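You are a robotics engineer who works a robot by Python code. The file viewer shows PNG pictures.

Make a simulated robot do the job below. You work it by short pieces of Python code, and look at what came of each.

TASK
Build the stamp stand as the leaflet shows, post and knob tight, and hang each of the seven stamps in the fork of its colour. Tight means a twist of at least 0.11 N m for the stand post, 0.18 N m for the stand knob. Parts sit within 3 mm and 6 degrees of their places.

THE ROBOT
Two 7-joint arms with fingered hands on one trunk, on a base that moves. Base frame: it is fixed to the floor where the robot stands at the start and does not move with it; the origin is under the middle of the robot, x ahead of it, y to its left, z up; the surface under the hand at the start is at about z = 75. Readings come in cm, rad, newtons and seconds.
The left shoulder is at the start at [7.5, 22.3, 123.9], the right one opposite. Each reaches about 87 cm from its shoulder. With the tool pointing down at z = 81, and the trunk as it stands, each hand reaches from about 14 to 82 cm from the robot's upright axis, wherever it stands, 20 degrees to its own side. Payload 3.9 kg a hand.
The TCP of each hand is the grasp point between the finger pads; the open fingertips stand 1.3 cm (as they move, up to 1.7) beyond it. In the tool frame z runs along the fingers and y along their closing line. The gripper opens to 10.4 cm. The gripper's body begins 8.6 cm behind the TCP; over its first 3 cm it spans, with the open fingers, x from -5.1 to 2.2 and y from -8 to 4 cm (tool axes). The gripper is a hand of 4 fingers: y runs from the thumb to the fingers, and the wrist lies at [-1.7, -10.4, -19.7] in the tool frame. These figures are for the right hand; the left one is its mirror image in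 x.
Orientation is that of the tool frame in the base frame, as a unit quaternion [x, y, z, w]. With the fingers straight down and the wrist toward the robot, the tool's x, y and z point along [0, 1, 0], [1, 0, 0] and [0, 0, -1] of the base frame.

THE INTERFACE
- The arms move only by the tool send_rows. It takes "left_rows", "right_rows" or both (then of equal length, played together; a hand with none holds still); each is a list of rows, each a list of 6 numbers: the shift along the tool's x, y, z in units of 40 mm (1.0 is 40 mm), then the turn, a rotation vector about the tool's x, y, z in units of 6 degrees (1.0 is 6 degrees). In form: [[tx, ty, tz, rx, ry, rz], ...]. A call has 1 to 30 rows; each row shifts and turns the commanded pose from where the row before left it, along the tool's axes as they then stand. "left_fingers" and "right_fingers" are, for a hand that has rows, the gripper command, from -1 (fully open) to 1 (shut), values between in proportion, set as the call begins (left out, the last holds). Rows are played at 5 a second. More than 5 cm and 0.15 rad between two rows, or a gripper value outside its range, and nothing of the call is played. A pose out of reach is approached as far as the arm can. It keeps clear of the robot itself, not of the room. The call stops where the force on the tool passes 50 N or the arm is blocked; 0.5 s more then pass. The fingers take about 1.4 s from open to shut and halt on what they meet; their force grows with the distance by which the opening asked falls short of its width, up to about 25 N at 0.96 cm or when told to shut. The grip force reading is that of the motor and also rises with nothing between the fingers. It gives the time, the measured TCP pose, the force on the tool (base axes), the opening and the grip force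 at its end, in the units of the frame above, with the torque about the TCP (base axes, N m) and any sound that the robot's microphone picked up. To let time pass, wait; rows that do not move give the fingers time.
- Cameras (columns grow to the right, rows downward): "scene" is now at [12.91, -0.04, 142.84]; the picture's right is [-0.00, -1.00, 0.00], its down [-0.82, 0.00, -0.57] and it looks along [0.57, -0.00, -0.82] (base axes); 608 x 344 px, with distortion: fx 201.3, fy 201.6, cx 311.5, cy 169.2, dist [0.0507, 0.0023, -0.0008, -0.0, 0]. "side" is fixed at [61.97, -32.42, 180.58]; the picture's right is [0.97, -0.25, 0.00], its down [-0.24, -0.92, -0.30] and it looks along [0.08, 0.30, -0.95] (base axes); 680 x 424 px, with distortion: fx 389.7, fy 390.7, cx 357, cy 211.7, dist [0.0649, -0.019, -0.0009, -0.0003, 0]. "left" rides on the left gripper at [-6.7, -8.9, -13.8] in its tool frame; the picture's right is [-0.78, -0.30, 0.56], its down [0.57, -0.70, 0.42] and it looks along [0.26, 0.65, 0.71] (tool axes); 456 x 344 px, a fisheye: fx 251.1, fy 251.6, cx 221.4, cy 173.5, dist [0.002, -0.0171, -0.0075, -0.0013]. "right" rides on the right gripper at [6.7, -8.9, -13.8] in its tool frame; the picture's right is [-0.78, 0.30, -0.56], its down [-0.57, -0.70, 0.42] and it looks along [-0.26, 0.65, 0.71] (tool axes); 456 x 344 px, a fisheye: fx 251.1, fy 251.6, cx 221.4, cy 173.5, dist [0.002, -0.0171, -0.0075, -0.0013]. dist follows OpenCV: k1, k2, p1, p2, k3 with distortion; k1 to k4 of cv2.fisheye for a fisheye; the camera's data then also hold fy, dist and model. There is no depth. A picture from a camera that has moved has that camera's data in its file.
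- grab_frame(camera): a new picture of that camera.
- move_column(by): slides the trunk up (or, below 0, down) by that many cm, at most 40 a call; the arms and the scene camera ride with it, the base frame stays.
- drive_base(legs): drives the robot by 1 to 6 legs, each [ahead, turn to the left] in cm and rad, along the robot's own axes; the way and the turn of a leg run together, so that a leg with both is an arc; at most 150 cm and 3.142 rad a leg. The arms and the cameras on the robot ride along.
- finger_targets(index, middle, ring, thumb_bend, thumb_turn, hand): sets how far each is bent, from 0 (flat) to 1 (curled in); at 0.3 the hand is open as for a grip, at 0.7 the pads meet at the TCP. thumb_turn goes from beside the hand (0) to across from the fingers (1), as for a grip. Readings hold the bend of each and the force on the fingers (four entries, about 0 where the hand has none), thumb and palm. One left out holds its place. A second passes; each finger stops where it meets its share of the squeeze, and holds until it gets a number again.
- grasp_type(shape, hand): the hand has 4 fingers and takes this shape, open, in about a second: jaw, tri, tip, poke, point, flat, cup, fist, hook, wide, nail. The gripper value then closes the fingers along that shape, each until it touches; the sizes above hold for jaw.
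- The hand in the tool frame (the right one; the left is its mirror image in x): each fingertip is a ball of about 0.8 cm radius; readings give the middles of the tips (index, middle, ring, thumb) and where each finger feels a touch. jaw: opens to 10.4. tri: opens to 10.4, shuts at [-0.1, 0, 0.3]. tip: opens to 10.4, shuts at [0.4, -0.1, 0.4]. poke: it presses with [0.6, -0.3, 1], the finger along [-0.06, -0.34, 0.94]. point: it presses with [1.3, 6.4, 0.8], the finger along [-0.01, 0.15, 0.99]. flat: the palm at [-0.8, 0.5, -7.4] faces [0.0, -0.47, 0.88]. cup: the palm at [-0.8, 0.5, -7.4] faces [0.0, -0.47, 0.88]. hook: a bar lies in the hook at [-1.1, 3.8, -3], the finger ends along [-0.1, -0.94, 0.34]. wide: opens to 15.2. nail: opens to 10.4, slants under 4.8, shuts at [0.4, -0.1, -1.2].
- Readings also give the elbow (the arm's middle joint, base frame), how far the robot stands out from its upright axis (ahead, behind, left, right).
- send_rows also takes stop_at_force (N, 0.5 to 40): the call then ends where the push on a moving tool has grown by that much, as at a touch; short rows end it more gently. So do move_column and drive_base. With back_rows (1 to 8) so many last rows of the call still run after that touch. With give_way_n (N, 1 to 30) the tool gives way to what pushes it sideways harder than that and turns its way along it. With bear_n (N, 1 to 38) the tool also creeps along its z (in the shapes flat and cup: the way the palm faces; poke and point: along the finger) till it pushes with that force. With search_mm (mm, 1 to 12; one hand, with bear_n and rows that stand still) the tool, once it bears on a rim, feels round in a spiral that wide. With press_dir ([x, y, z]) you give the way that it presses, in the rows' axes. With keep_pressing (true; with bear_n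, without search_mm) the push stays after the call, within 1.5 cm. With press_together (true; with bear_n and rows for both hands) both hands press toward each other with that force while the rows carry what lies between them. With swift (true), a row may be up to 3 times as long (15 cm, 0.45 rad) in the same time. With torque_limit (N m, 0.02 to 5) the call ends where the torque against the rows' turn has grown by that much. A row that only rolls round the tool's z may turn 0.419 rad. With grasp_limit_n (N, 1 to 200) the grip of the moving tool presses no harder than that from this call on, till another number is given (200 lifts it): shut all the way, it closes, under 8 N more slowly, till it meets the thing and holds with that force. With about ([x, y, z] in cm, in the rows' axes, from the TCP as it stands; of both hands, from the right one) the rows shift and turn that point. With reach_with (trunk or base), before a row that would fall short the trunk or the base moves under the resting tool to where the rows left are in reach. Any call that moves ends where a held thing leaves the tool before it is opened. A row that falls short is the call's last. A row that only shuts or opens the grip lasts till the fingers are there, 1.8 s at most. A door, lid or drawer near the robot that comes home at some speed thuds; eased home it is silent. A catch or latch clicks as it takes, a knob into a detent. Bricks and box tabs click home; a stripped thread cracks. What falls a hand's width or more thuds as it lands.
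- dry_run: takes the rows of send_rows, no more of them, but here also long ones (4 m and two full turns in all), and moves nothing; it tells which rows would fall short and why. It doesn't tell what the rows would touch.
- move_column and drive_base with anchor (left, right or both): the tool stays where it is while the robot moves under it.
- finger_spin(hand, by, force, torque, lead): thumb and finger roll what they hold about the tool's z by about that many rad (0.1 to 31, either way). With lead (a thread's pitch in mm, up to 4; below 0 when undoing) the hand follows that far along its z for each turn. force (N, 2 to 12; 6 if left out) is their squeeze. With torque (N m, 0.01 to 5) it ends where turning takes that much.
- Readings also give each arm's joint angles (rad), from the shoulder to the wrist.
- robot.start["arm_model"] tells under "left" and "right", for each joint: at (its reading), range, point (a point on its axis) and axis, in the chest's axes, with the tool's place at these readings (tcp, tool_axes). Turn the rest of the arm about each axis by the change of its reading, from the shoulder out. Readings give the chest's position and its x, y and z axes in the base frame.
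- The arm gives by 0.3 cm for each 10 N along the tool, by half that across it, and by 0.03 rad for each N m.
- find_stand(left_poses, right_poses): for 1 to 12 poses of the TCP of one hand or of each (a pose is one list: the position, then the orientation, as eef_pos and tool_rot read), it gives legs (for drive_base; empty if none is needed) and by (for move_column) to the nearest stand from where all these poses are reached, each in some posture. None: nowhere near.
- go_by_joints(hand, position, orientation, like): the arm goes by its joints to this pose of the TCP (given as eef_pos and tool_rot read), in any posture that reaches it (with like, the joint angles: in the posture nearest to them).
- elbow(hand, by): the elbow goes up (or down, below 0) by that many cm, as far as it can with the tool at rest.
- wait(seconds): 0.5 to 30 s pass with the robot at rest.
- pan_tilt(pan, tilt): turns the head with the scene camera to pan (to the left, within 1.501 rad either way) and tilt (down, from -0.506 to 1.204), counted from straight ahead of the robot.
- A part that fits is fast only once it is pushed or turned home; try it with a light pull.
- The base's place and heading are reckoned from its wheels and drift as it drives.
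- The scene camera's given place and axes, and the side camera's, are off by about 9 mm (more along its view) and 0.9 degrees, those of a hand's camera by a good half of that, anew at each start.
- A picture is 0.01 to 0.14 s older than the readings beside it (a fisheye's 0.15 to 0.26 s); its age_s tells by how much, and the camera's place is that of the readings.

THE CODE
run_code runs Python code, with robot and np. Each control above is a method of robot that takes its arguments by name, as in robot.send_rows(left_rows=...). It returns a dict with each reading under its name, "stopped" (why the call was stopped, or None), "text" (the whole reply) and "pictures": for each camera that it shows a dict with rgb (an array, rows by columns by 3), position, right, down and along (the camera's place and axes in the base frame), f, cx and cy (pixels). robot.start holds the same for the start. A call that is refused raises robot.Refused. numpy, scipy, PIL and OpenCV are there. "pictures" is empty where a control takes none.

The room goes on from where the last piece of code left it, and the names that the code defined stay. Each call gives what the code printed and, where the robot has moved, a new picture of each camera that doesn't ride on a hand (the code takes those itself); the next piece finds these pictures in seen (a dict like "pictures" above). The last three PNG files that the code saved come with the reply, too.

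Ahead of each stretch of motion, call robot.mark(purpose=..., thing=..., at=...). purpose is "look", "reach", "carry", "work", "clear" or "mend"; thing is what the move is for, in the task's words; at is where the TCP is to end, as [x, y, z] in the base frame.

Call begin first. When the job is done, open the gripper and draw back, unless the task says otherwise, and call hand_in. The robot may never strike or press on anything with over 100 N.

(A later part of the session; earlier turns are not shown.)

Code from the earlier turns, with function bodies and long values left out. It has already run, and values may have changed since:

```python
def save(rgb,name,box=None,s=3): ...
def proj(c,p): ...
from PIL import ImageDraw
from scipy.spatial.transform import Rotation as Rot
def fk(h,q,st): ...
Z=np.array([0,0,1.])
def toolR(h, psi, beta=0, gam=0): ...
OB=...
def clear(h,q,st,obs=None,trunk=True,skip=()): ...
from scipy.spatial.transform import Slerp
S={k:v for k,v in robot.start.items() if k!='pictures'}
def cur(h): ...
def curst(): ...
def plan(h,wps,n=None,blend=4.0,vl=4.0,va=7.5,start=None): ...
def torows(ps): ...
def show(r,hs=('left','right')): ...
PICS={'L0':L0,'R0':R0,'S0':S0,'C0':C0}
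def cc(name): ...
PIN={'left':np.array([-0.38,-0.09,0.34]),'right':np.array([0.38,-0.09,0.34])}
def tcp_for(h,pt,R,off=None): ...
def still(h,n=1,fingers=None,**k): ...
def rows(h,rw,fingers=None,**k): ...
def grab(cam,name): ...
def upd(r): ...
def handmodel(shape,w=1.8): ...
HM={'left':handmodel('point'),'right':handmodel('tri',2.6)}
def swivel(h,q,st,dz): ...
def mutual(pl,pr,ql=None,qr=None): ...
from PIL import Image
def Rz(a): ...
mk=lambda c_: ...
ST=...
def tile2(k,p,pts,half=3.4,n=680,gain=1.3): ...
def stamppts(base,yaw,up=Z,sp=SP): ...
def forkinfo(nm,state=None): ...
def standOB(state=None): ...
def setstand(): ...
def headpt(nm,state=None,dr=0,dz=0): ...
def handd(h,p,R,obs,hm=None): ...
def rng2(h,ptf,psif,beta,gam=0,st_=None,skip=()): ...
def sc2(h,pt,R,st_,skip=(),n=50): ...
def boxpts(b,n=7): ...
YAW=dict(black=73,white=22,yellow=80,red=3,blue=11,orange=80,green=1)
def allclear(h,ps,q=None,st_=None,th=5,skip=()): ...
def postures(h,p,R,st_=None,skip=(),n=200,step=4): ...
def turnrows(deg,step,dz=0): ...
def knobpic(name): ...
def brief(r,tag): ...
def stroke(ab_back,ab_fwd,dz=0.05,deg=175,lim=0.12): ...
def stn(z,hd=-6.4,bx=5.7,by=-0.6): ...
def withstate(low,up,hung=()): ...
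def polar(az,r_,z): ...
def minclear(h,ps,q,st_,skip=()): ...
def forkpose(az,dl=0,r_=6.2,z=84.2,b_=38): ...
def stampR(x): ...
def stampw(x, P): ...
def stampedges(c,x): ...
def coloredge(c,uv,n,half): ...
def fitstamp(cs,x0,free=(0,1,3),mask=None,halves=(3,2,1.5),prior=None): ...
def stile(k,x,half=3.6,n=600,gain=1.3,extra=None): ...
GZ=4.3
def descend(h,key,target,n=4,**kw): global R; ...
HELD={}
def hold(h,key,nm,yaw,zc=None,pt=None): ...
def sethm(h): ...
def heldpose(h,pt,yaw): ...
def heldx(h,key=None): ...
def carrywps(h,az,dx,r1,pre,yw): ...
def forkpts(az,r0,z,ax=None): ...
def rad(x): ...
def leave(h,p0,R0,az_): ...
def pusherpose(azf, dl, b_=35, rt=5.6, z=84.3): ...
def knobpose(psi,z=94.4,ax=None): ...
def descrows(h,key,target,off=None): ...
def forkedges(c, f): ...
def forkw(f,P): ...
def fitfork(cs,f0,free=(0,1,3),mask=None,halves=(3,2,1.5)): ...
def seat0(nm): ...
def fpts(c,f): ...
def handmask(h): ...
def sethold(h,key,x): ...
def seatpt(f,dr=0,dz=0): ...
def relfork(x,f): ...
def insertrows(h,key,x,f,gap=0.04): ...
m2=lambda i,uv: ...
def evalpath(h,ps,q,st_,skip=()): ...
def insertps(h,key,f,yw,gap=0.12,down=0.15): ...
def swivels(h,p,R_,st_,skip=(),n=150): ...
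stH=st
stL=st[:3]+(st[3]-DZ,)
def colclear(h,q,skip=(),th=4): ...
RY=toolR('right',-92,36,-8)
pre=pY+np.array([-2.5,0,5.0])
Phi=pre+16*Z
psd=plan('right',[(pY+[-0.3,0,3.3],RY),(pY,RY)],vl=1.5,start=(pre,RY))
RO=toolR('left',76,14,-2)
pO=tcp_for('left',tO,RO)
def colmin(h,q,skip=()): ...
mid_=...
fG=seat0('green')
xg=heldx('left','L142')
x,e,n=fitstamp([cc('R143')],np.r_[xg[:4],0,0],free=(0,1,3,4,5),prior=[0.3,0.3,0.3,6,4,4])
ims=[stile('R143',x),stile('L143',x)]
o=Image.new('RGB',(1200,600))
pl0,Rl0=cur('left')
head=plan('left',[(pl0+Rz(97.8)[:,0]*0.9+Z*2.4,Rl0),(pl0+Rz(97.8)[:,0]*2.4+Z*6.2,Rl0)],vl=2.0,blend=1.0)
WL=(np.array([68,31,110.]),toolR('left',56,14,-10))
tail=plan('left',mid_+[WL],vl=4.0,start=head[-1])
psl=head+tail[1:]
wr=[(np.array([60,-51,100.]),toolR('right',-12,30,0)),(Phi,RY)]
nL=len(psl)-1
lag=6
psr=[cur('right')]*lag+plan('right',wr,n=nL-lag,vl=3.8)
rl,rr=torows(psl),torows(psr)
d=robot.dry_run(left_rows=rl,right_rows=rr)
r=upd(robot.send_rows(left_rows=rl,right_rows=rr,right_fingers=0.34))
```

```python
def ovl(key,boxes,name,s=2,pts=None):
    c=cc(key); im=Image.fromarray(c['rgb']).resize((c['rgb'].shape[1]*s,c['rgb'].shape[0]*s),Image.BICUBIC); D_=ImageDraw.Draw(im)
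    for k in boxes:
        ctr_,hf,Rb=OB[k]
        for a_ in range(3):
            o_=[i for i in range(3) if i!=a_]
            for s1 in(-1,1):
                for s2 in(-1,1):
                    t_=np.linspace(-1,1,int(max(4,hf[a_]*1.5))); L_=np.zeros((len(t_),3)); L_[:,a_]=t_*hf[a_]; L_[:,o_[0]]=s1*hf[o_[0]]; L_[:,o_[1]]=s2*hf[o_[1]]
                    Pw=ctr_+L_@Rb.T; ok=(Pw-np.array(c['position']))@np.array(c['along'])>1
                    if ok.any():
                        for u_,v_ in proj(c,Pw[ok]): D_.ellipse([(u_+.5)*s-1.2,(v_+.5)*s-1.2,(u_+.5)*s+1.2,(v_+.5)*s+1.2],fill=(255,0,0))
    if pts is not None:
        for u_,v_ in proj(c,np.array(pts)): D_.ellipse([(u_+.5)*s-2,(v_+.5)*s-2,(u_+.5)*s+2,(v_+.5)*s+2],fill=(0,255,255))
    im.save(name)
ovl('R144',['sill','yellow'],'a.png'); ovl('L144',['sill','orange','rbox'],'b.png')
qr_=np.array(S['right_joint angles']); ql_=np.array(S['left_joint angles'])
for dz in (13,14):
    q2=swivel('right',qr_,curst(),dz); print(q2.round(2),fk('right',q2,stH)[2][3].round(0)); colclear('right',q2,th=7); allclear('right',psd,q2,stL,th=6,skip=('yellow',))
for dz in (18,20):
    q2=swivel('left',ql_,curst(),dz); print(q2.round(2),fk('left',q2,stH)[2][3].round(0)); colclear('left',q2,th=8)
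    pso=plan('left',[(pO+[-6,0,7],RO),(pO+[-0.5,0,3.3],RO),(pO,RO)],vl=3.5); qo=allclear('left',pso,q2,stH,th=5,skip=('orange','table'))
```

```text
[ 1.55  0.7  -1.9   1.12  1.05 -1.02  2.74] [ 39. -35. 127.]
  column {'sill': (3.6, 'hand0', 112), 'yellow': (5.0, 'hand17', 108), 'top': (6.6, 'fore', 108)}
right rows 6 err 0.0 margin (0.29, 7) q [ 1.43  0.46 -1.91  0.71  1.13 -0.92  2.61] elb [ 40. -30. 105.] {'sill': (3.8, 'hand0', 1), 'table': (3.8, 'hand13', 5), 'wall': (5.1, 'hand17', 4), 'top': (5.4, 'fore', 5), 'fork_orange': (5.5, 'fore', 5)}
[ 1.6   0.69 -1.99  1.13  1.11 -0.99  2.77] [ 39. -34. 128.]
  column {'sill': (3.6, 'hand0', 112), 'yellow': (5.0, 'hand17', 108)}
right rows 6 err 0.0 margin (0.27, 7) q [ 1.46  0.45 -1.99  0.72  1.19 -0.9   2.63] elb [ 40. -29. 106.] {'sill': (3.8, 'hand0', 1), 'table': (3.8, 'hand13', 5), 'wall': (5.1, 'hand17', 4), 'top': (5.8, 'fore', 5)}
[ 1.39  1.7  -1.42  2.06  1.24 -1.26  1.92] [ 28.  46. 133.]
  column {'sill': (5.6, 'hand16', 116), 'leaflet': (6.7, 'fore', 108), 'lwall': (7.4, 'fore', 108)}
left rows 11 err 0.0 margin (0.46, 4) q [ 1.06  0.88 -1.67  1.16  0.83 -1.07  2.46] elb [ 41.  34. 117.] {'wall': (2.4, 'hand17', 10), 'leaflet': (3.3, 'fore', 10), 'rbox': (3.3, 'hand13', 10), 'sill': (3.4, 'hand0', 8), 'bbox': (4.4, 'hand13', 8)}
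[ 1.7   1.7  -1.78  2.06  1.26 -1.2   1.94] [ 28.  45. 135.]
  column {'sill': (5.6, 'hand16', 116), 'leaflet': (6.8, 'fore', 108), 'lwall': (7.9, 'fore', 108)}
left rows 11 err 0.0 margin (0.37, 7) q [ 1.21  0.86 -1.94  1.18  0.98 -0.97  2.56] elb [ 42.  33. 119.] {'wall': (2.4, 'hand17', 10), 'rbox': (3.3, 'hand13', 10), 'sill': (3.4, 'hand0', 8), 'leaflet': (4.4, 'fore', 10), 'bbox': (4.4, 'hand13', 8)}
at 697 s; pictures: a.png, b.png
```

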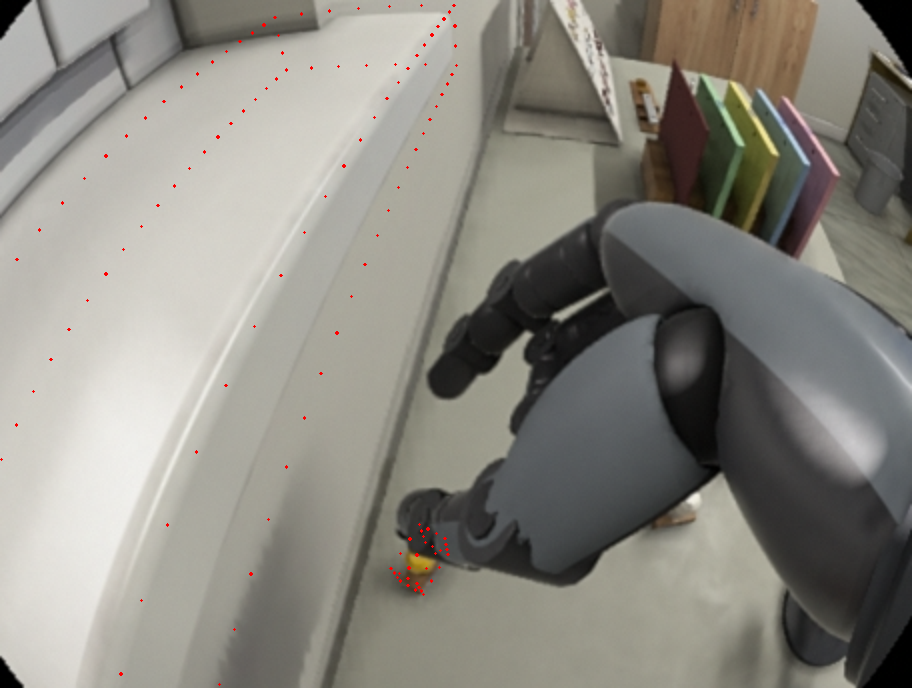

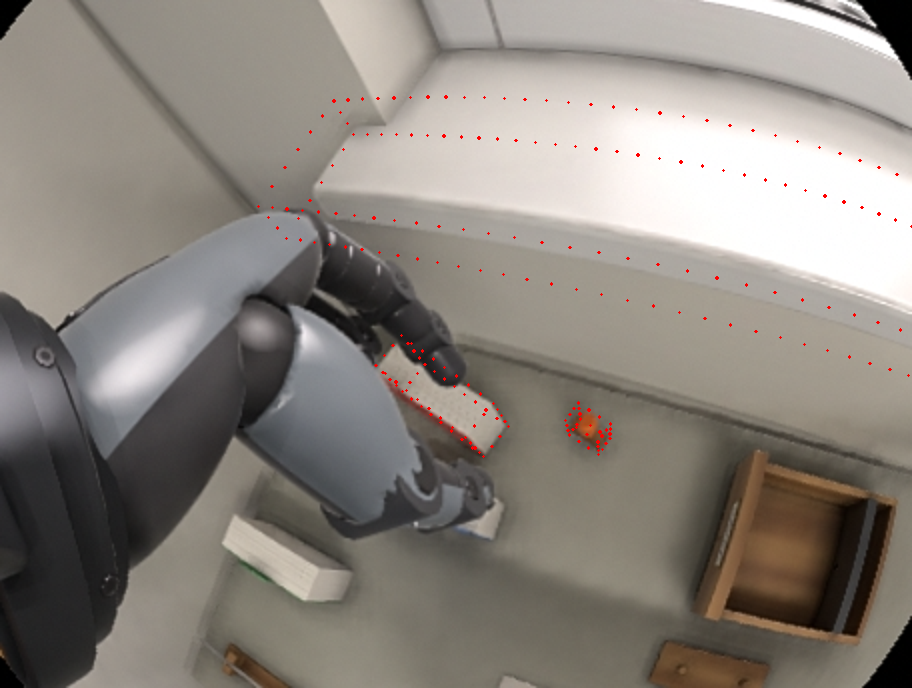

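```python
robot.mark(purpose='reach',thing='yellow stamp',at=[float(v) for v in pre.round(1)])
r=upd(robot.elbow(hand='right',by=14)); show(r,('right',))
r=upd(robot.elbow(hand='left',by=19)); show(r,('left',))
qr_=np.array(S['right_joint angles']); ql_=np.array(S['left_joint angles'])
colclear('right',qr_,th=8); colclear('left',ql_,th=8); allclear('right',psd,qr_,stL,th=6,skip=('yellow',))
```

```text
t 698.8 stopped None
right [ 84.37 -33.47 100.25] psi -87.1 z [ 0.589  0.123 -0.799] F [-0.7, 0.0, -0.4] T [0.02, 0.02, -0.03] w 3.4 gf 0.1 ff [0.0, 0.0, 0.0, 0.0, 0.1, 0.0]
   q [ 1.604  0.688 -2.007  1.127  1.117 -0.977  2.773] elb [38.9, -34.29, 128.34] (3.7, 'sill', 'hand17') chest z 124.11
t 700.9 stopped None
left [ 67.86  30.82 109.64] psi 53.5 z [ 0.099 -0.276 -0.956] F [0.5, -0.4, -0.5] T [0.03, 0.0, 0.01] w 3.53 gf 0.1 ff [0.0, 0.0, 0.0, 0.0, 0.0, 0.0]
   q [ 1.477  1.7   -1.522  2.063  1.244 -1.241  1.925] elb [27.62, 45.85, 133.5] (6.6, 'sill', 'hand17') chest z 123.93
  column {'sill': (3.6, 'hand0', 112), 'yellow': (5.1, 'hand17', 108), 'top': (7.3, 'fore', 108), 'wall': (7.8, 'hand17', 108)}
  column {'sill': (5.6, 'hand16', 116), 'leaflet': (6.7, 'fore', 108), 'lwall': (7.5, 'fore', 108)}
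right rows 6 err 0.0 margin (0.27, 7) q [ 1.46  0.45 -2.    0.72  1.2  -0.89  2.63] elb [ 40. -29. 106.] {'sill': (3.8, 'hand0', 1), 'table': (3.8, 'hand13', 5), 'wall': (5.1, 'hand17', 4), 'top': (5.9, 'fore', 5)}
at 701 s; pictures: scene, side
```

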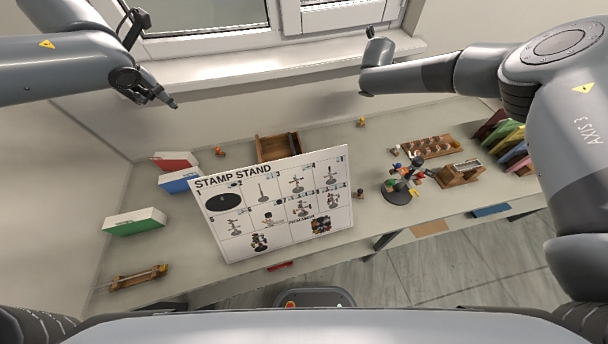

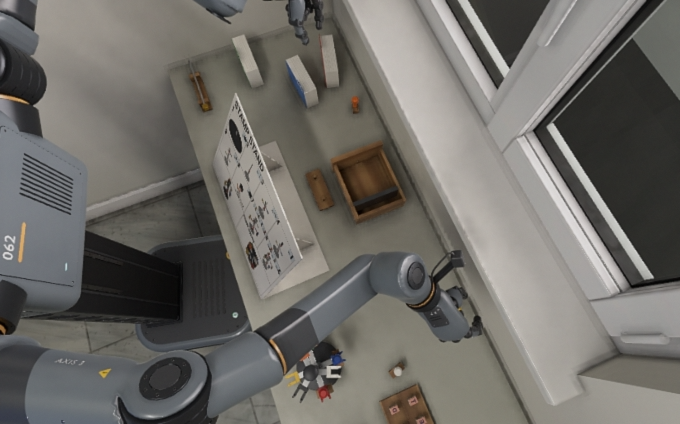

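```python
r=upd(robot.move_column(by=-15.9)); show(r); print(curst())
grab('right','R145')
x0=np.r_[ST['yellow'],75+GZ,YAW['yellow'],0,0]
x,e,n=fitstamp([cc('R145')],x0,free=(0,1,3),mask=handmask('right')); print(x.round(2),e,n)
stile('R145',x).save('a.png'); save(PICS['R145']['rgb'],'b.png',s=2)
```

```text
t 703.3 stopped None
left [67.79 30.89 93.91] psi 53.5 z [ 0.099 -0.276 -0.956] F [-0.5, -0.2, -0.5] T [0.0, -0.01, -0.01] w 3.53 gf 0.2 ff [0.0, 0.0, 0.0, 0.0, 0.0, 0.0]
   q [ 1.492  1.7   -1.548  2.065  1.239 -1.232  1.93 ] elb [28.02, 45.97, 118.09] (6.8, 'leaflet', 'fore') chest z 108.45
right [ 84.24 -33.42  84.54] psi -87.3 z [ 0.59   0.119 -0.799] F [0.4, 0.4, -0.1] T [0.01, 0.0, -0.02] w 3.4 gf 0.1 ff [0.0, 0.0, 0.0, 0.1, 0.0, 0.0]
   q [ 1.599  0.686 -2.002  1.126  1.112 -0.981  2.773] elb [39.19, -34.28, 112.43] (4.4, 'sill', 'hand0') chest z 108.45
(5.57, -0.67, np.float64(-0.11103270431472546), 108.45)
[ 87.42 -33.11  79.3   79.16   0.     0.  ] 0.21642714855153972 88
at 703 s; pictures: scene, side, a.png, b.png
```

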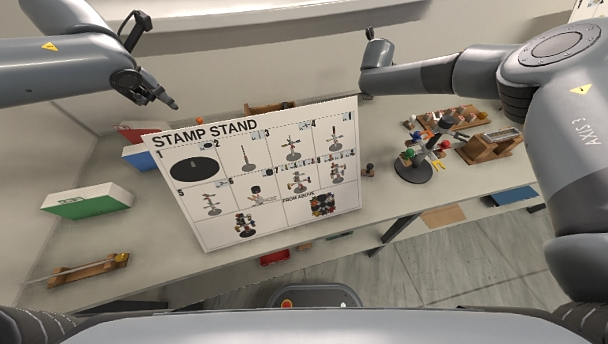

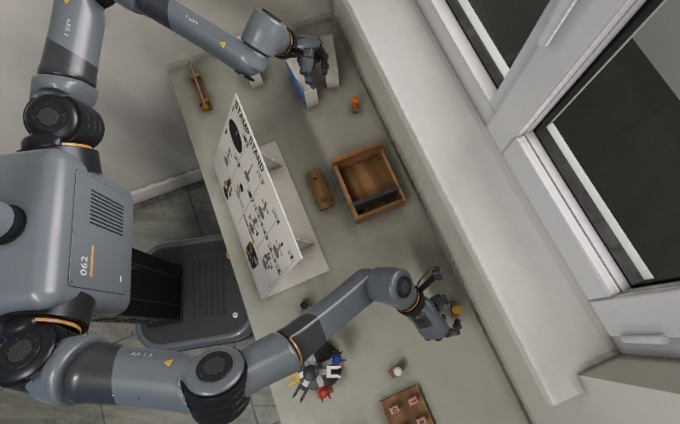

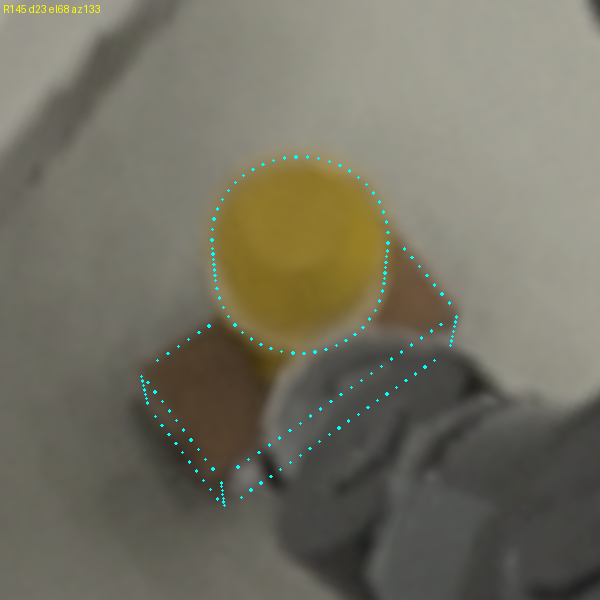

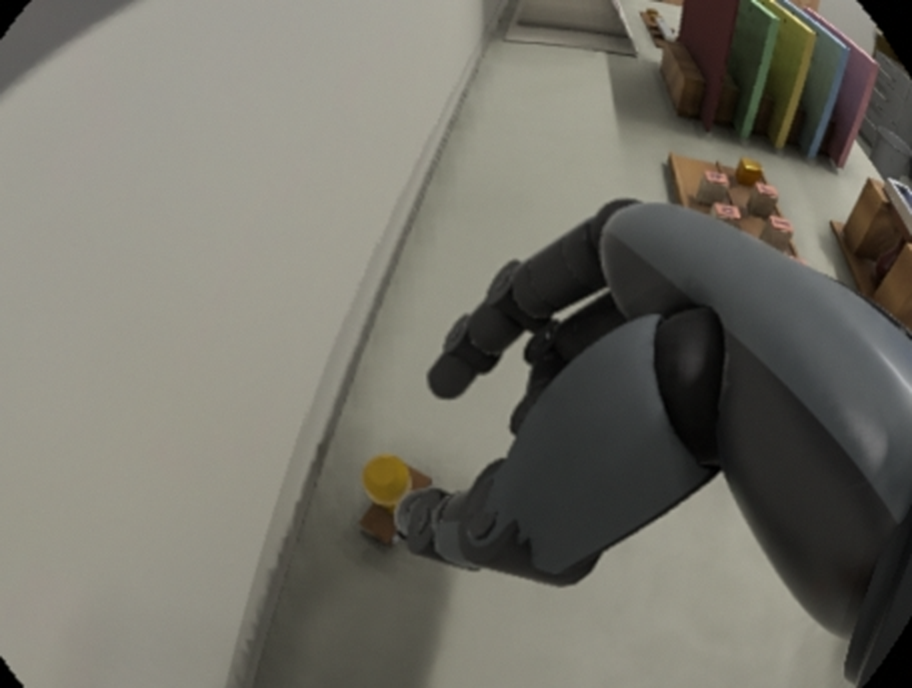

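```python
xY=x.copy(); tgt=np.r_[xY[:2],75+GZ]
pm,Rm=PICS['R145']['tool']; pg=tcp_for('right',tgt,Rm); print(pm.round(2),pg.round(2))
ps_=plan('right',[(pg+[-0.25,0,2.3],Rm),(pg,Rm)],vl=1.5,blend=0.8,start=(pm,Rm))
allclear('right',ps_,None,curst(),th=6)
rw=torows(ps_); d=robot.dry_run(right_rows=rw); print(d['text'][:200])
if 'every row is in reach' in d['text']:
    robot.mark(purpose='reach',thing='yellow stamp',at=[float(v) for v in pg.round(1)])
    rows('right',rw); grab('right','R146')
    x,e,n=fitstamp([cc('R146')],xY,free=(0,1,3),mask=handmask('right')); print(x.round(2),e,n)
    pm,Rm=PICS['R146']['tool']; print('head in tool',(Rm.T@(x[:3]-pm)).round(2),PIN['right'])
    stile('R146',x).save('a.png')
```

```text
[ 84.22 -33.46  84.42] [ 86.87 -33.22  79.33]
right rows 6 err 0.0 margin (0.24, 7) q [ 1.46  0.45 -2.    0.73  1.18 -0.89  2.65] elb [ 40. -29. 106.] {'yellow': (0.4, 'hand17', 5), 'table': (3.8, 'hand13', 5), 'sill': (4.3, 'hand0', 0), 'wall': (5.3, 'hand17', 4), 'top': (5.9, 'fore', 5)}
every row is in reach
right fingertips at the last pose, as now bent (base frame): [[88.0, -35.6, 79.2], [83.3, -33.4, 82.3], [81.3, -33.1, 81.9], [87.0, -30.6, 79.3]]
t 705.1 stopped None
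right [ 87.02 -33.38  79.18] psi -87.3 z [ 0.59   0.119 -0.799] F [-0.3, -0.2, 0.2] T [-0.02, 0.0, 0.01] w 3.4 gf 0.0 ff [0.1, 0.0, 0.1, 0.0, 0.0, 0.0]
   q [ 1.45   0.461 -1.977  0.737  1.161 -0.894  2.651] elb [40.31, -29.7, 106.35] (0.5, 'yellow', 'hand17') chest z 108.45
   right joints allow a turn about the tool's z of : [0.175, -1.222]
   tips [[0.9, 2.42, 0.41], [-1.06, -0.39, -4.63], [-2.95, -0.72, -5.41], [0.04, -2.58, 0.32]]
[ 87.51 -33.15  79.3   75.93   0.     0.  ] 0.09661816866784742 50
head in tool [ 0.59 -0.17  0.3 ] [ 0.42 -0.08  0.36]
at 705 s; pictures: scene, side, a.png
```

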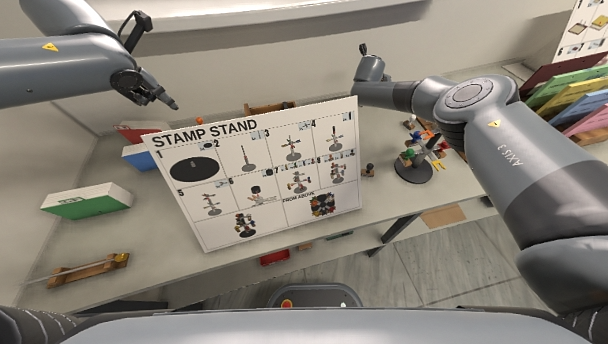

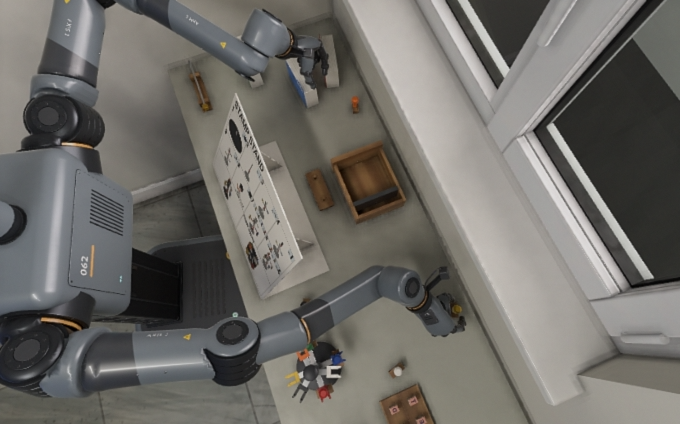

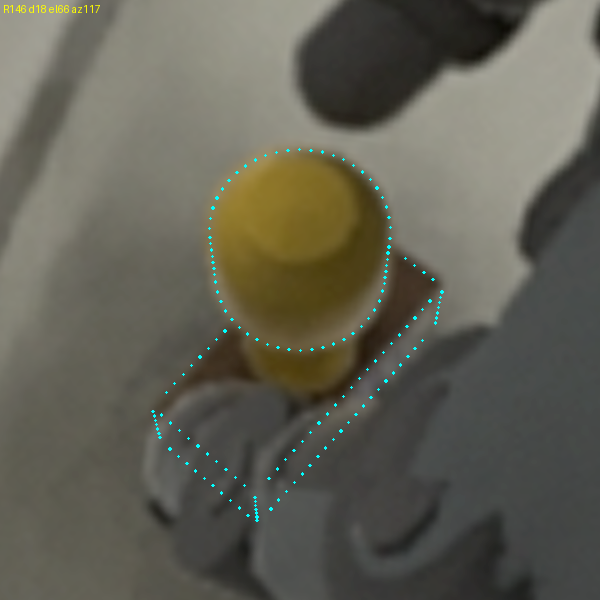

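```python
rows('right',[[0.13/4,-0.05/4,-0.04/4,0,0,0]]+[[0]*6]*3,fingers=1,grasp_limit_n=7)
grab('right','R147')
x,e,n=fitstamp([cc('R147')],np.r_[x[:3],79.2,0,0],free=(0,1),mask=handmask('right')); print(x.round(2),e,n)
hold('right','R147','yellow',79.2); print('head in tool',(PICS['R147']['tool'][1].T@(x[:3]-PICS['R147']['tool'][0])).round(2))
stile('R147',x).save('a.png')
```

```text
t 706.4 stopped None
right [ 87.06 -33.34  79.23] psi -87.3 z [ 0.59   0.119 -0.799] F [-0.3, 0.7, 0.8] T [-0.01, 0.0, -0.02] w 1.44 gf 7.1 ff [4.7, 0.0, 0.1, 0.0, 4.9, 0.0]
   q [ 1.45   0.461 -1.976  0.737  1.162 -0.895  2.649] elb [40.5, -29.69, 106.05] (0.4, 'yellow', 'hand17') chest z 108.45
   left_mean force : [-0.14, 0.03, 0.01]
   right_mean force : [0.36, -0.09, -0.04]
   right_touch : [[0.62, 0.76, 0.36], None, None, [0.09, -1.09, 0.19]]
   right joints allow a turn about the tool's z of : [0.175, -1.222]
   tips [[0.78, 1.24, 0.4], [-1.1, -0.37, -4.88], [-2.92, -0.73, -5.67], [0.03, -1.78, 0.32]]
[ 87.47 -32.91  79.3   79.2    0.     0.  ] 0.16343442001756708 45
held [ 0.46 -0.28  0.28] world [ 87.43 -33.    79.3 ]
head in tool [ 0.49 -0.37  0.31]
at 706 s; pictures: scene, side, a.png
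```

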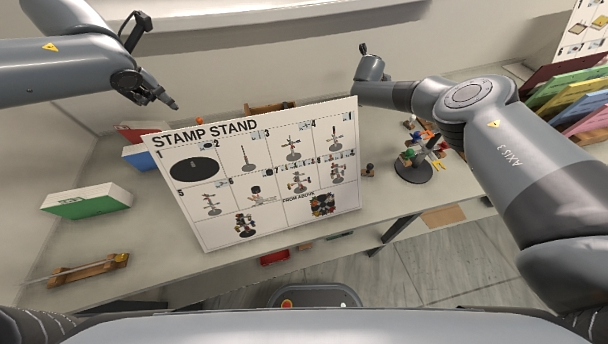

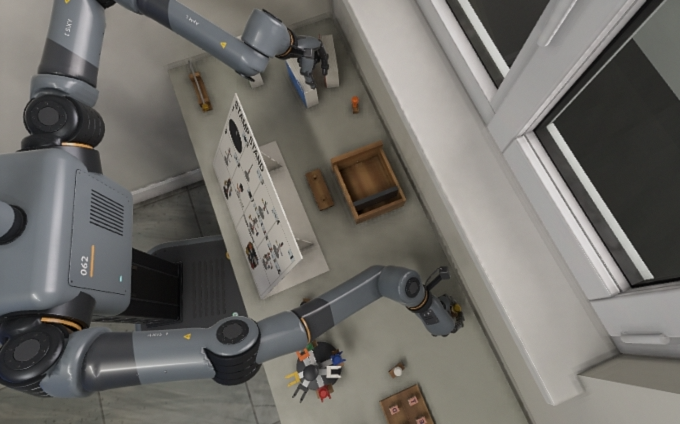

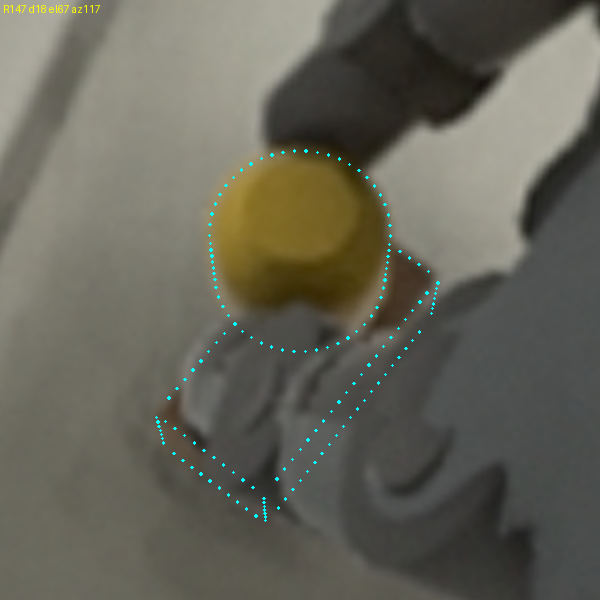

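```python
OB.pop('yellow',None)
pm,Rm=cur('right'); lift=plan('right',[(pm+[-0.3,0,1.8],Rm),(pm+[-3.5,0,4.5],Rm)],vl=2.0,blend=1.0)
q1=allclear('right',lift,None,curst(),th=6); colclear('right',q1,th=6)
fY=seat0('yellow'); print(fY); ywY=fY[3]-90   # 97.8 or -82.2
HELD['right']['R']; 
for yw in (97.8,-82.2): print(yw, np.round(heldpose('right',seatpt(fY,3.7,6.5),yw)[1][:,1],2))
ywY=97.8
preY=heldpose('right',seatpt(fY,3.7,6.5),ywY); inY=heldpose('right',seatpt(fY,0.2,0),ywY); print(preY[0].round(1),inY[0].round(1))
print('postures at seat'); postures('right',*inY,stH,skip=('fork_yellow','arm_yellow','table','plate'))
```

```text
right rows 5 err 0.0 margin (0.2, 7) q [ 1.58  0.71 -1.98  1.16  1.07 -1.    2.8 ] elb [ 39. -35. 112.] {'table': (0.4, 'hand23', 0), 'wall': (3.8, 'hand22', 0), 'sill': (4.9, 'hand0', 2)}
  column {'table': (3.7, 'hand23', 108), 'sill': (4.3, 'hand0', 112)}
[ 45.72857384 -38.11250676  84.3        187.8       ]
97.8 [ 0.36 -0.93 -0.11]
-82.2 [-0.36  0.93 -0.11]
[ 41.7 -39.1  91.5] [ 45.1 -38.6  85. ]
postures at seat
   [  0. -18.  97.] [-0.49 -0.15  0.03  2.22 -0.17 -0.97  1.11] (2.3, 'fork_black', 'hand6') (0.26, 2)
   [  2. -15.  97.] [-0.45 -0.27  0.09  2.22 -0.17 -0.97  0.98] (-0.5, 'trunk', 'upper') (0.13, 2)
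   [ -1. -20.  97.] [-0.5  -0.07  0.    2.22 -0.17 -0.96  1.19] (2.3, 'fork_black', 'hand6') (0.3, 4)
   [  4. -12.  98.] [-0.42 -0.37  0.14  2.22 -0.17 -0.98  0.86] (-2.8, 'trunk', 'upper') (0.03, 2)
   [ -4. -27.  98.] [-0.54  0.21 -0.09  2.21 -0.18 -0.95  1.49] (2.3, 'fork_black', 'hand6') (0.3, 4)
   [ -3. -25.  98.] [-0.54  0.15 -0.07  2.21 -0.17 -0.95  1.42] (2.3, 'fork_black', 'hand6') (0.3, 4)
   [ -3. -24.  98.] [-0.53  0.08 -0.05  2.22 -0.17 -0.96  1.35] (2.3, 'fork_black', 'hand6') (0.3, 4)
   [ -5. -31. 100.] [-0.55  0.38 -0.15  2.21 -0.18 -0.94  1.66] (2.3, 'fork_black', 'hand6') (0.3, 4)
   [ -5. -35. 102.] [-0.56  0.53 -0.19  2.21 -0.18 -0.94  1.82] (2.3, 'fork_black', 'hand6') (0.3, 4)
   [ -5. -38. 103.] [-0.55  0.66 -0.24  2.21 -0.19 -0.93  1.96] (2.3, 'fork_black', 'hand6') (0.3, 4)
   [ -2. -45. 109.] [-0.52  0.98 -0.36  2.21 -0.2  -0.92  2.31] (2.3, 'fork_black', 'hand6') (0.3, 4)
   [  0. -49. 113.] [-0.45  1.19 -0.47  2.21 -0.21 -0.92  2.54] (2.3, 'fork_black', 'hand6') (0.3, 4)
   [  1. -49. 114.] [-0.43  1.24 -0.5   2.21 -0.22 -0.92  2.6 ] (2.3, 'fork_black', 'hand6') (0.3, 4)
   [  2. -50. 115.] [-0.4   1.3  -0.55  2.21 -0.22 -0.92  2.66] (2.3, 'fork_black', 'hand6') (0.3, 4)
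   [  4. -51. 118.] [-0.32  1.4  -0.66  2.22 -0.23 -0.92  2.79] (2.3, 'fork_black', 'hand6') (0.21, 7)
   [  4. -51. 118.] [-0.3   1.42 -0.68  2.22 -0.23 -0.92  2.82] (2.3, 'fork_black', 'hand6') (0.19, 7)
   [  7. -52. 121.] [-0.11  1.55 -0.91  2.23 -0.25 -0.92  2.97] (2.3, 'fork_black', 'hand6') (0.03, 7)
   [ 15. -52. 127.] [ 1.01  1.65 -2.15  2.23 -0.34 -0.94 -2.93] (2.3, 'fork_black', 'hand6') (0.08, 7)
   [ 19. -51. 129.] [ 1.36  1.57 -2.54  2.21 -0.36 -0.95 -2.79] (2.3, 'fork_black', 'hand6') (0.03, 3)
at 706 s; pictures: none, as the robot has not moved
```

```python
stN=curst()[:3]+(124.06,)
top_=(lift[-1][0]+Z*(124.06-curst()[3]),lift[-1][1])
Rmid=Rot.from_matrix([top_[1],preY[1]]).mean().as_matrix()
routes={'over':[(np.array([66,-36,104.]),Rmid),(np.array([44,-39,103.]),preY[1]),(preY[0]+[-0.5,0,4],preY[1]),preY],
 'right':[(np.array([66,-45,100.]),top_[1]),(np.array([52,-50,100.]),Rmid),(np.array([41.5,-45,97.]),preY[1]),preY],
 'left':[(np.array([66,-30,102.]),top_[1]),(np.array([52,-28,102.]),Rmid),(np.array([41.5,-33,99.]),preY[1]),preY]}
for nm_,wp in routes.items():
    ps_=plan('right',wp,vl=3.6,start=top_)
    for dz in (0,-8,-14,-20):
        qq=swivel('right',q1,stN,dz) if dz else q1.copy()
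        print(nm_,dz,end=' '); q2=allclear('right',ps_,qq,stN,th=4)
```

```text
over 0 right rows 16 err 12.4 margin (0.03, 3) q [ 1.41  1.96 -2.54  2.44 -0.39 -0.86  2.97] elb [  8. -51. 132.] {'fork_black': (2.6, 'hand17', 15), 'fork_yellow': (3.1, 'hand24', 15), 'top': (3.5, 'hand22', 9)}
over -8 right rows 16 err 13.4 margin (0.03, 3) q [ 1.41  1.96 -2.54  2.44 -0.39 -0.86  2.97] elb [  8. -51. 132.] {'fork_black': (2.6, 'hand17', 15), 'fork_yellow': (3.1, 'hand24', 15)}
over -14 right rows 16 err 8.2 margin (0.03, 4) q [-0.81  1.45 -0.15  2.43 -0.16 -0.91  2.69] elb [ -1. -50. 122.] {'fork_black': (2.8, 'hand17', 15), 'fork_yellow': (3.0, 'hand24', 15), 'top': (3.1, 'hand22', 9)}
over -20 right rows 16 err 5.2 margin (0.03, 4) q [-0.48 -0.35  0.11  2.46 -0.14 -1.16  0.85] elb [  2. -13.  98.] {'fork_black': (2.3, 'hand23', 11), 'top': (2.5, 'hand23', 10), 'fork_yellow': (3.0, 'hand24', 15), 'arm_black': (3.0, 'hand23', 11), 'post': (3.8, 'hand23', 11), 'fork_orange': (3.9, 'hand22', 11)}
right 0 right rows 17 err 4.7 margin (0.03, 3) q [ 1.41  1.96 -2.54  2.44 -0.39 -0.86  2.97] elb [  8. -51. 132.] {'fork_black': (2.6, 'hand17', 16), 'fork_yellow': (3.1, 'hand24', 16)}
right -8 right rows 17 err 4.7 margin (0.03, 3) q [ 1.41  1.96 -2.54  2.44 -0.39 -0.86  2.97] elb [  8. -51. 132.] {'fork_black': (2.6, 'hand17', 16), 'fork_yellow': (3.1, 'hand24', 16)}
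right -14 right rows 17 err 0.0 margin (0.05, 4) q [-0.77  1.21 -0.14  2.44 -0.12 -0.94  2.44] elb [ -5. -48. 117.] {'fork_black': (2.8, 'hand17', 16), 'fork_yellow': (3.0, 'hand24', 16)}
right -20 right rows 17 err 0.7 margin (0.03, 4) q [-0.58 -0.04  0.02  2.46 -0.11 -1.13  1.15] elb [ -3. -20.  98.] {'fork_black': (2.8, 'hand17', 16), 'fork_yellow': (3.0, 'hand24', 16)}
left 0 right rows 16 err 22.2 margin (0.03, 3) q [ 1.41  1.96 -2.54  2.44 -0.39 -0.86  2.97] elb [  8. -51. 132.] {'top': (1.2, 'hand23', 9), 'fork_black': (2.6, 'hand17', 15), 'post': (3.1, 'hand23', 9), 'fork_yellow': (3.1, 'hand24', 15)}
left -8 right rows 16 err 22.0 margin (0.03, 4) q [ 1.36  1.96 -2.5   2.44 -0.39 -0.86  2.97] elb [  8. -51. 132.] {'top': (1.0, 'hand23', 9), 'post': (2.9, 'hand23', 9), 'fork_black': (2.9, 'hand17', 15), 'fork_yellow': (3.1, 'hand23', 15)}
left -14 right rows 16 err 8.8 margin (0.03, 4) q [-0.66  0.36 -0.06  2.46 -0.08 -1.07  1.55] elb [ -7. -30. 101.] {'fork_orange': (-0.0, 'hand22', 10), 'arm_orange': (1.0, 'hand23', 10), 'top': (1.6, 'hand23', 10), 'post': (2.1, 'hand23', 10), 'fork_black': (2.8, 'hand17', 15), 'fork_yellow': (3.0, 'hand24', 15), 'arm_black': (3.0, 'hand23', 10), 'arm_white': (3.3, 'hand23', 10)}
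left -20 right rows 16 err 6.5 margin (0.03, 4) q [-0.53 -0.22  0.06  2.46 -0.12 -1.15  0.98] elb [ -0. -16.  98.] {'fork_orange': (2.1, 'hand23', 11), 'fork_black': (2.8, 'hand17', 15), 'fork_yellow': (3.0, 'hand24', 15), 'top': (3.9, 'hand17', 11)}
at 706 s; pictures: none, as the robot has not moved
```

```python
import re
print([l for l in robot.start['text'].split('\n') if re.search('column|trunk|chest',l)][:6])
preY=heldpose('right',seatpt(fY,3.9,2.5),ywY)
Rq=lambda t_: Slerp([0,1],Rot.from_matrix([top_[1],preY[1]]))(t_).as_matrix()
routes={'a':[(np.array([66,-45,100.]),Rq(.3)),(np.array([52,-51,97.]),Rq(.7)),(np.array([42.5,-46,92.]),preY[1]),preY],
 'b':[(np.array([66,-46,100.]),Rq(.3)),(np.array([52,-52,98.]),Rq(.7)),(np.array([42.5,-48,93.]),preY[1]),(preY[0]+[-0.4,-2.5,1.5],preY[1]),preY],
 'c':[(np.array([66,-47,100.]),Rq(.3)),(np.array([52,-53,98.]),Rq(.7)),(np.array([42,-49,92.]),preY[1]),(preY[0]+[-0.6,-3,1.2],preY[1]),preY]}
for nm_,wp in routes.items():
    ps_=plan('right',wp,vl=3.6,blend=3,start=top_)
    for dz in (-14,-16,-18):
        qq=swivel('right',q1,stN,dz) if dz else q1.copy()
        print(nm_,dz,end=' '); q2=allclear('right',ps_,qq,stN,th=4); print('      trunk',clear('right',q2,stN,obs={}))
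```

```text
['trunk travel left (down, up): [-69.1, 24.9]', 'chest position: [0.02, 0.03, 123.74]', 'chest axes: [[1.0, 0.0, -0.0001], [0.0, 1.0, 0.0], [0.0001, 0.0, 1.0]]']
a -14 right rows 17 err 0.0 margin (0.18, 4) q [-0.7   1.2  -0.28  2.33 -0.24 -0.89  2.52] elb [ -4. -48. 116.] {'fork_yellow': (1.0, 'hand22', 15), 'fork_black': (3.1, 'hand22', 12)}
      trunk (18.9, 'trunk', 'fore')
a -16 right rows 17 err 0.0 margin (0.16, 4) q [-0.71  0.76 -0.18  2.34 -0.18 -0.91  2.03] elb [ -8. -40. 107.] {'fork_yellow': (1.0, 'hand22', 15), 'fork_black': (3.1, 'hand22', 12)}
      trunk (17.2, 'trunk', 'fore')
a -18 right rows 17 err 0.0 margin (0.14, 4) q [-0.68  0.34 -0.09  2.35 -0.13 -0.95  1.57] elb [ -8. -29. 102.] {'fork_yellow': (1.0, 'hand22', 15), 'fork_black': (3.1, 'hand22', 12)}
      trunk (12.3, 'trunk', 'upper')
b -14 right rows 18 err 0.0 margin (0.17, 4) q [-0.7   1.15 -0.27  2.33 -0.23 -0.89  2.46] elb [ -5. -47. 115.] {'fork_yellow': (1.0, 'hand24', 17), 'fork_black': (3.9, 'hand17', 17)}
      trunk (18.7, 'trunk', 'fore')
b -16 right rows 18 err 0.0 margin (0.15, 4) q [-0.71  0.72 -0.17  2.34 -0.17 -0.91  1.99] elb [ -8. -39. 107.] {'fork_yellow': (1.0, 'hand24', 17), 'fork_black': (3.9, 'hand17', 17)}
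      trunk (17.1, 'trunk', 'fore')
b -18 right rows 18 err 0.0 margin (0.13, 4) q [-0.68  0.3  -0.08  2.35 -0.13 -0.95  1.54] elb [ -8. -29. 101.] {'fork_yellow': (1.0, 'hand24', 17), 'fork_black': (3.9, 'hand17', 16)}
      trunk (11.7, 'trunk', 'upper')
c -14 right rows 18 err 0.0 margin (0.18, 4) q [-0.71  1.13 -0.26  2.33 -0.23 -0.89  2.44] elb [ -5. -47. 114.] {'fork_yellow': (1.0, 'hand24', 17), 'fork_black': (3.9, 'hand17', 17)}
      trunk (18.6, 'trunk', 'fore')
c -16 right rows 18 err 0.0 margin (0.16, 4) q [-0.71  0.7  -0.17  2.34 -0.17 -0.91  1.97] elb [ -8. -38. 106.] {'fork_yellow': (1.0, 'hand24', 17), 'fork_black': (3.9, 'hand17', 17)}
      trunk (17.0, 'trunk', 'fore')
c -18 right rows 18 err 0.0 margin (0.15, 4) q [-0.68  0.28 -0.08  2.35 -0.13 -0.96  1.52] elb [ -8. -28. 101.] {'fork_yellow': (1.0, 'hand24', 17), 'fork_black': (3.9, 'hand17', 17)}
      trunk (11.4, 'trunk', 'upper')
at 706 s; pictures: none, as the robot has not moved
```

```python
for zt_ in (127,129):
    stN=curst()[:3]+(zt_,); dzc=zt_-curst()[3]
    top_=(lift[-1][0]+Z*dzc,lift[-1][1]); preY=heldpose('right',seatpt(fY,4.2,2.5),ywY)
    wp=[(np.array([66,-46,101.]),Rq(.3)),(np.array([52,-52,98.]),Rq(.7)),(np.array([42.2,-48,93.]),preY[1]),(preY[0]+[-0.4,-2.5,1.5],preY[1]),preY]
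    ps_=plan('right',wp,vl=3.6,blend=3,start=top_)
    for dz in (-14,-16):
        qq=swivel('right',q1,stN,dz); print(zt_,dz,end=' '); q2=allclear('right',ps_,qq,stN,th=4)
    lp=(cur('left')[0]+Z*dzc,cur('left')[1]); pso=plan('left',[(pO+[-6,0,7],RO),(pO+[-0.5,0,3.3],RO),(pO,RO)],vl=3.5,start=lp); qo=allclear('left',pso,None,stN,th=5,skip=('orange','table'))
```

```text
127 -14 right rows 18 err 0.0 margin (0.26, 4) q [-0.65  1.17 -0.37  2.25 -0.32 -0.85  2.57] elb [ -3. -48. 117.] {'fork_yellow': (1.3, 'hand24', 17)}
127 -16 right rows 18 err 0.0 margin (0.23, 4) q [-0.7   0.72 -0.22  2.26 -0.24 -0.84  2.06] elb [ -8. -39. 110.] {'fork_yellow': (1.3, 'hand24', 17)}
left rows 12 err 0.0 margin (0.41, 7) q [ 1.07  0.8  -1.78  1.05  0.88 -0.99  2.5 ] elb [ 41.  32. 119.] {'wall': (2.4, 'hand17', 11), 'rbox': (3.3, 'hand13', 11), 'sill': (3.5, 'hand0', 8), 'leaflet': (3.7, 'fore', 11), 'bbox': (4.4, 'hand13', 9)}
129 -14 right rows 18 err 0.0 margin (0.32, 4) q [-0.6   1.18 -0.45  2.18 -0.37 -0.83  2.64] elb [ -3. -48. 119.] {'fork_yellow': (1.3, 'hand24', 17)}
129 -16 right rows 18 err 0.0 margin (0.29, 4) q [-0.69  0.73 -0.25  2.19 -0.29 -0.8   2.12] elb [ -8. -39. 111.] {'fork_yellow': (1.3, 'hand24', 17)}
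left rows 12 err 0.0 margin (0.39, 7) q [ 1.04  0.74 -1.79  0.96  0.88 -0.95  2.49] elb [ 41.  31. 119.] {'wall': (2.4, 'hand17', 11), 'rbox': (3.3, 'hand13', 11), 'sill': (3.4, 'hand0', 9), 'leaflet': (3.7, 'fore', 11), 'bbox': (4.4, 'hand13', 9)}
at 706 s; pictures: none, as the robot has not moved
```

```python
robot.mark(purpose='carry',thing='yellow stamp',at=[float(v) for v in seatpt(fY).round(1)])
r=rows('right',torows(lift))
if r['stopped'] is None and S['right_opening']>1.2 if 'right_opening' in S else True:
    pass
print([k for k in S if k.startswith('right')])
```

```text
t 707.9 stopped None
right [ 83.76 -33.05  83.86] psi -87.2 z [ 0.591  0.121 -0.798] F [0.6, -0.9, -0.3] T [0.02, -0.01, -0.01] w 1.32 gf 7.2 ff [6.2, 0.0, 0.0, 0.0, 6.3, 0.0]
   q [ 1.599  0.705 -2.002  1.173  1.086 -0.991  2.805] elb [38.97, -34.79, 112.52] (4.3, 'table', 'hand23') chest z 108.29
   right_touch : [[0.59, 0.72, 0.37], None, None, [0.07, -1.15, 0.35]]
   right joints allow a turn about the tool's z of : [0.698, -1.396]
   tips [[0.85, 1.32, 0.38], [-1.21, -0.23, -5.78], [-3.0, -0.51, -6.37], [-0.16, -1.68, 0.3]]
['right_eef_pos', 'right_tool_rot', 'right_ft_force', 'right_wrist_torque', 'right_grip_width', 'right_grip_force', 'right_shape', 'right_bend', 'right_finger forces', 'right_fingertips', 'right_joint angles', 'right_elbow', "right joints allow a turn about the tool's z of", 'right_mean force', 'right_touch']
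at 708 s; pictures: scene, side
```

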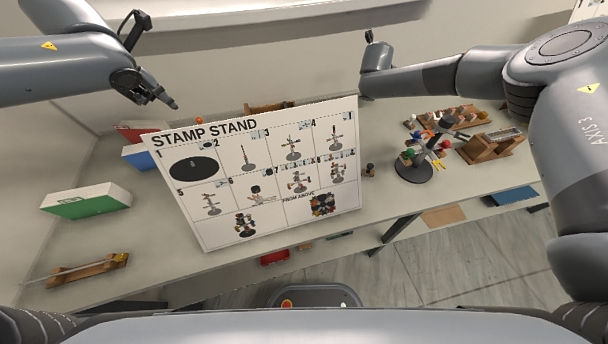

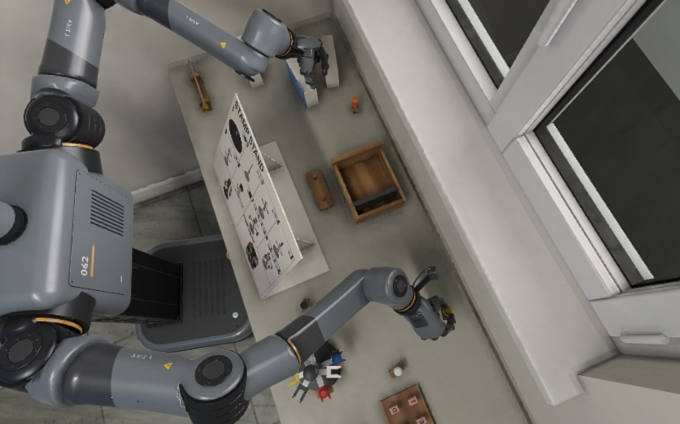

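```python
grab('right','R148')
r=upd(robot.move_column(by=19.2)); show(r); print(curst())
r=upd(robot.elbow(hand='right',by=-15.5)); show(r,('right',))
grab('right','R149'); grab('left','L149')
ims=[]
for k in ('R148','R149'):
    x0=heldx('right',k); x,e,n=fitstamp([cc(k)],x0,free=(0,1,3,4,5),mask=handmask('right'),prior=[0.15,0.15,0.1,4,4,4]); print(x0.round(2),x.round(2),e,n); ims.append(stile(k,x))
o=Image.new('RGB',(1200,600)); [o.paste(im,(600*i,0)) for i,im in enumerate(ims)]; o.save('a.png')
```

```text
t 710.9 stopped None
left [ 67.85  30.79 112.86] psi 53.5 z [ 0.094 -0.277 -0.956] F [0.3, 0.8, -0.2] T [0.03, 0.01, 0.01] w 3.53 gf 0.1 ff [0.0, 0.0, 0.0, 0.1, 0.1, 0.0]
   q [ 1.506  1.7   -1.555  2.063  1.246 -1.234  1.929] elb [27.86, 46.08, 136.68] (7.8, 'lwall', 'fore') chest z 127.18
right [ 83.7  -33.05 102.96] psi -87.3 z [ 0.59   0.119 -0.799] F [-0.5, -0.1, 0.0] T [0.0, 0.04, 0.0] w 1.32 gf 7.3 ff [6.4, 0.0, 0.0, 0.0, 6.3, 0.0]
   q [ 1.607  0.705 -2.011  1.173  1.096 -0.988  2.805] elb [38.74, -34.86, 131.49] (2.7, 'sill', 'hand20') chest z 127.18
   right_touch : [[0.55, 0.76, 0.35], None, None, [0.11, -1.07, 0.29]]
(5.75, -0.77, np.float64(-0.11103270431472546), 127.18)
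t 712.9 stopped None
right [ 83.65 -33.07 103.2 ] psi -87.3 z [ 0.588  0.12  -0.8  ] F [0.7, -0.2, 0.0] T [-0.03, 0.0, 0.01] w 1.31 gf 7.0 ff [6.1, 0.0, 0.0, 0.1, 6.2, 0.0]
   q [ 1.021  0.51  -0.852  1.025  0.298 -1.332  2.334] elb [36.41, -33.43, 117.1] (2.6, 'sill', 'hand20') chest z 127.34
   right_touch : [[0.53, 0.73, 0.36], None, None, [0.1, -1.09, 0.26]]
[ 8.417e+01 -3.276e+01  8.392e+01  7.919e+01  8.000e-02 -1.200e-01] [ 84.15 -32.69  83.92  74.6   -3.6   -0.79] 0.20164893415429297 48
[ 8.4080e+01 -3.2770e+01  1.0319e+02  7.9180e+01  1.0000e-01  1.5000e-01] [ 84.12 -32.69 103.19  82.    -1.65  -0.79] 0.16057697133291213 55
at 713 s; pictures: scene, side, a.png
```

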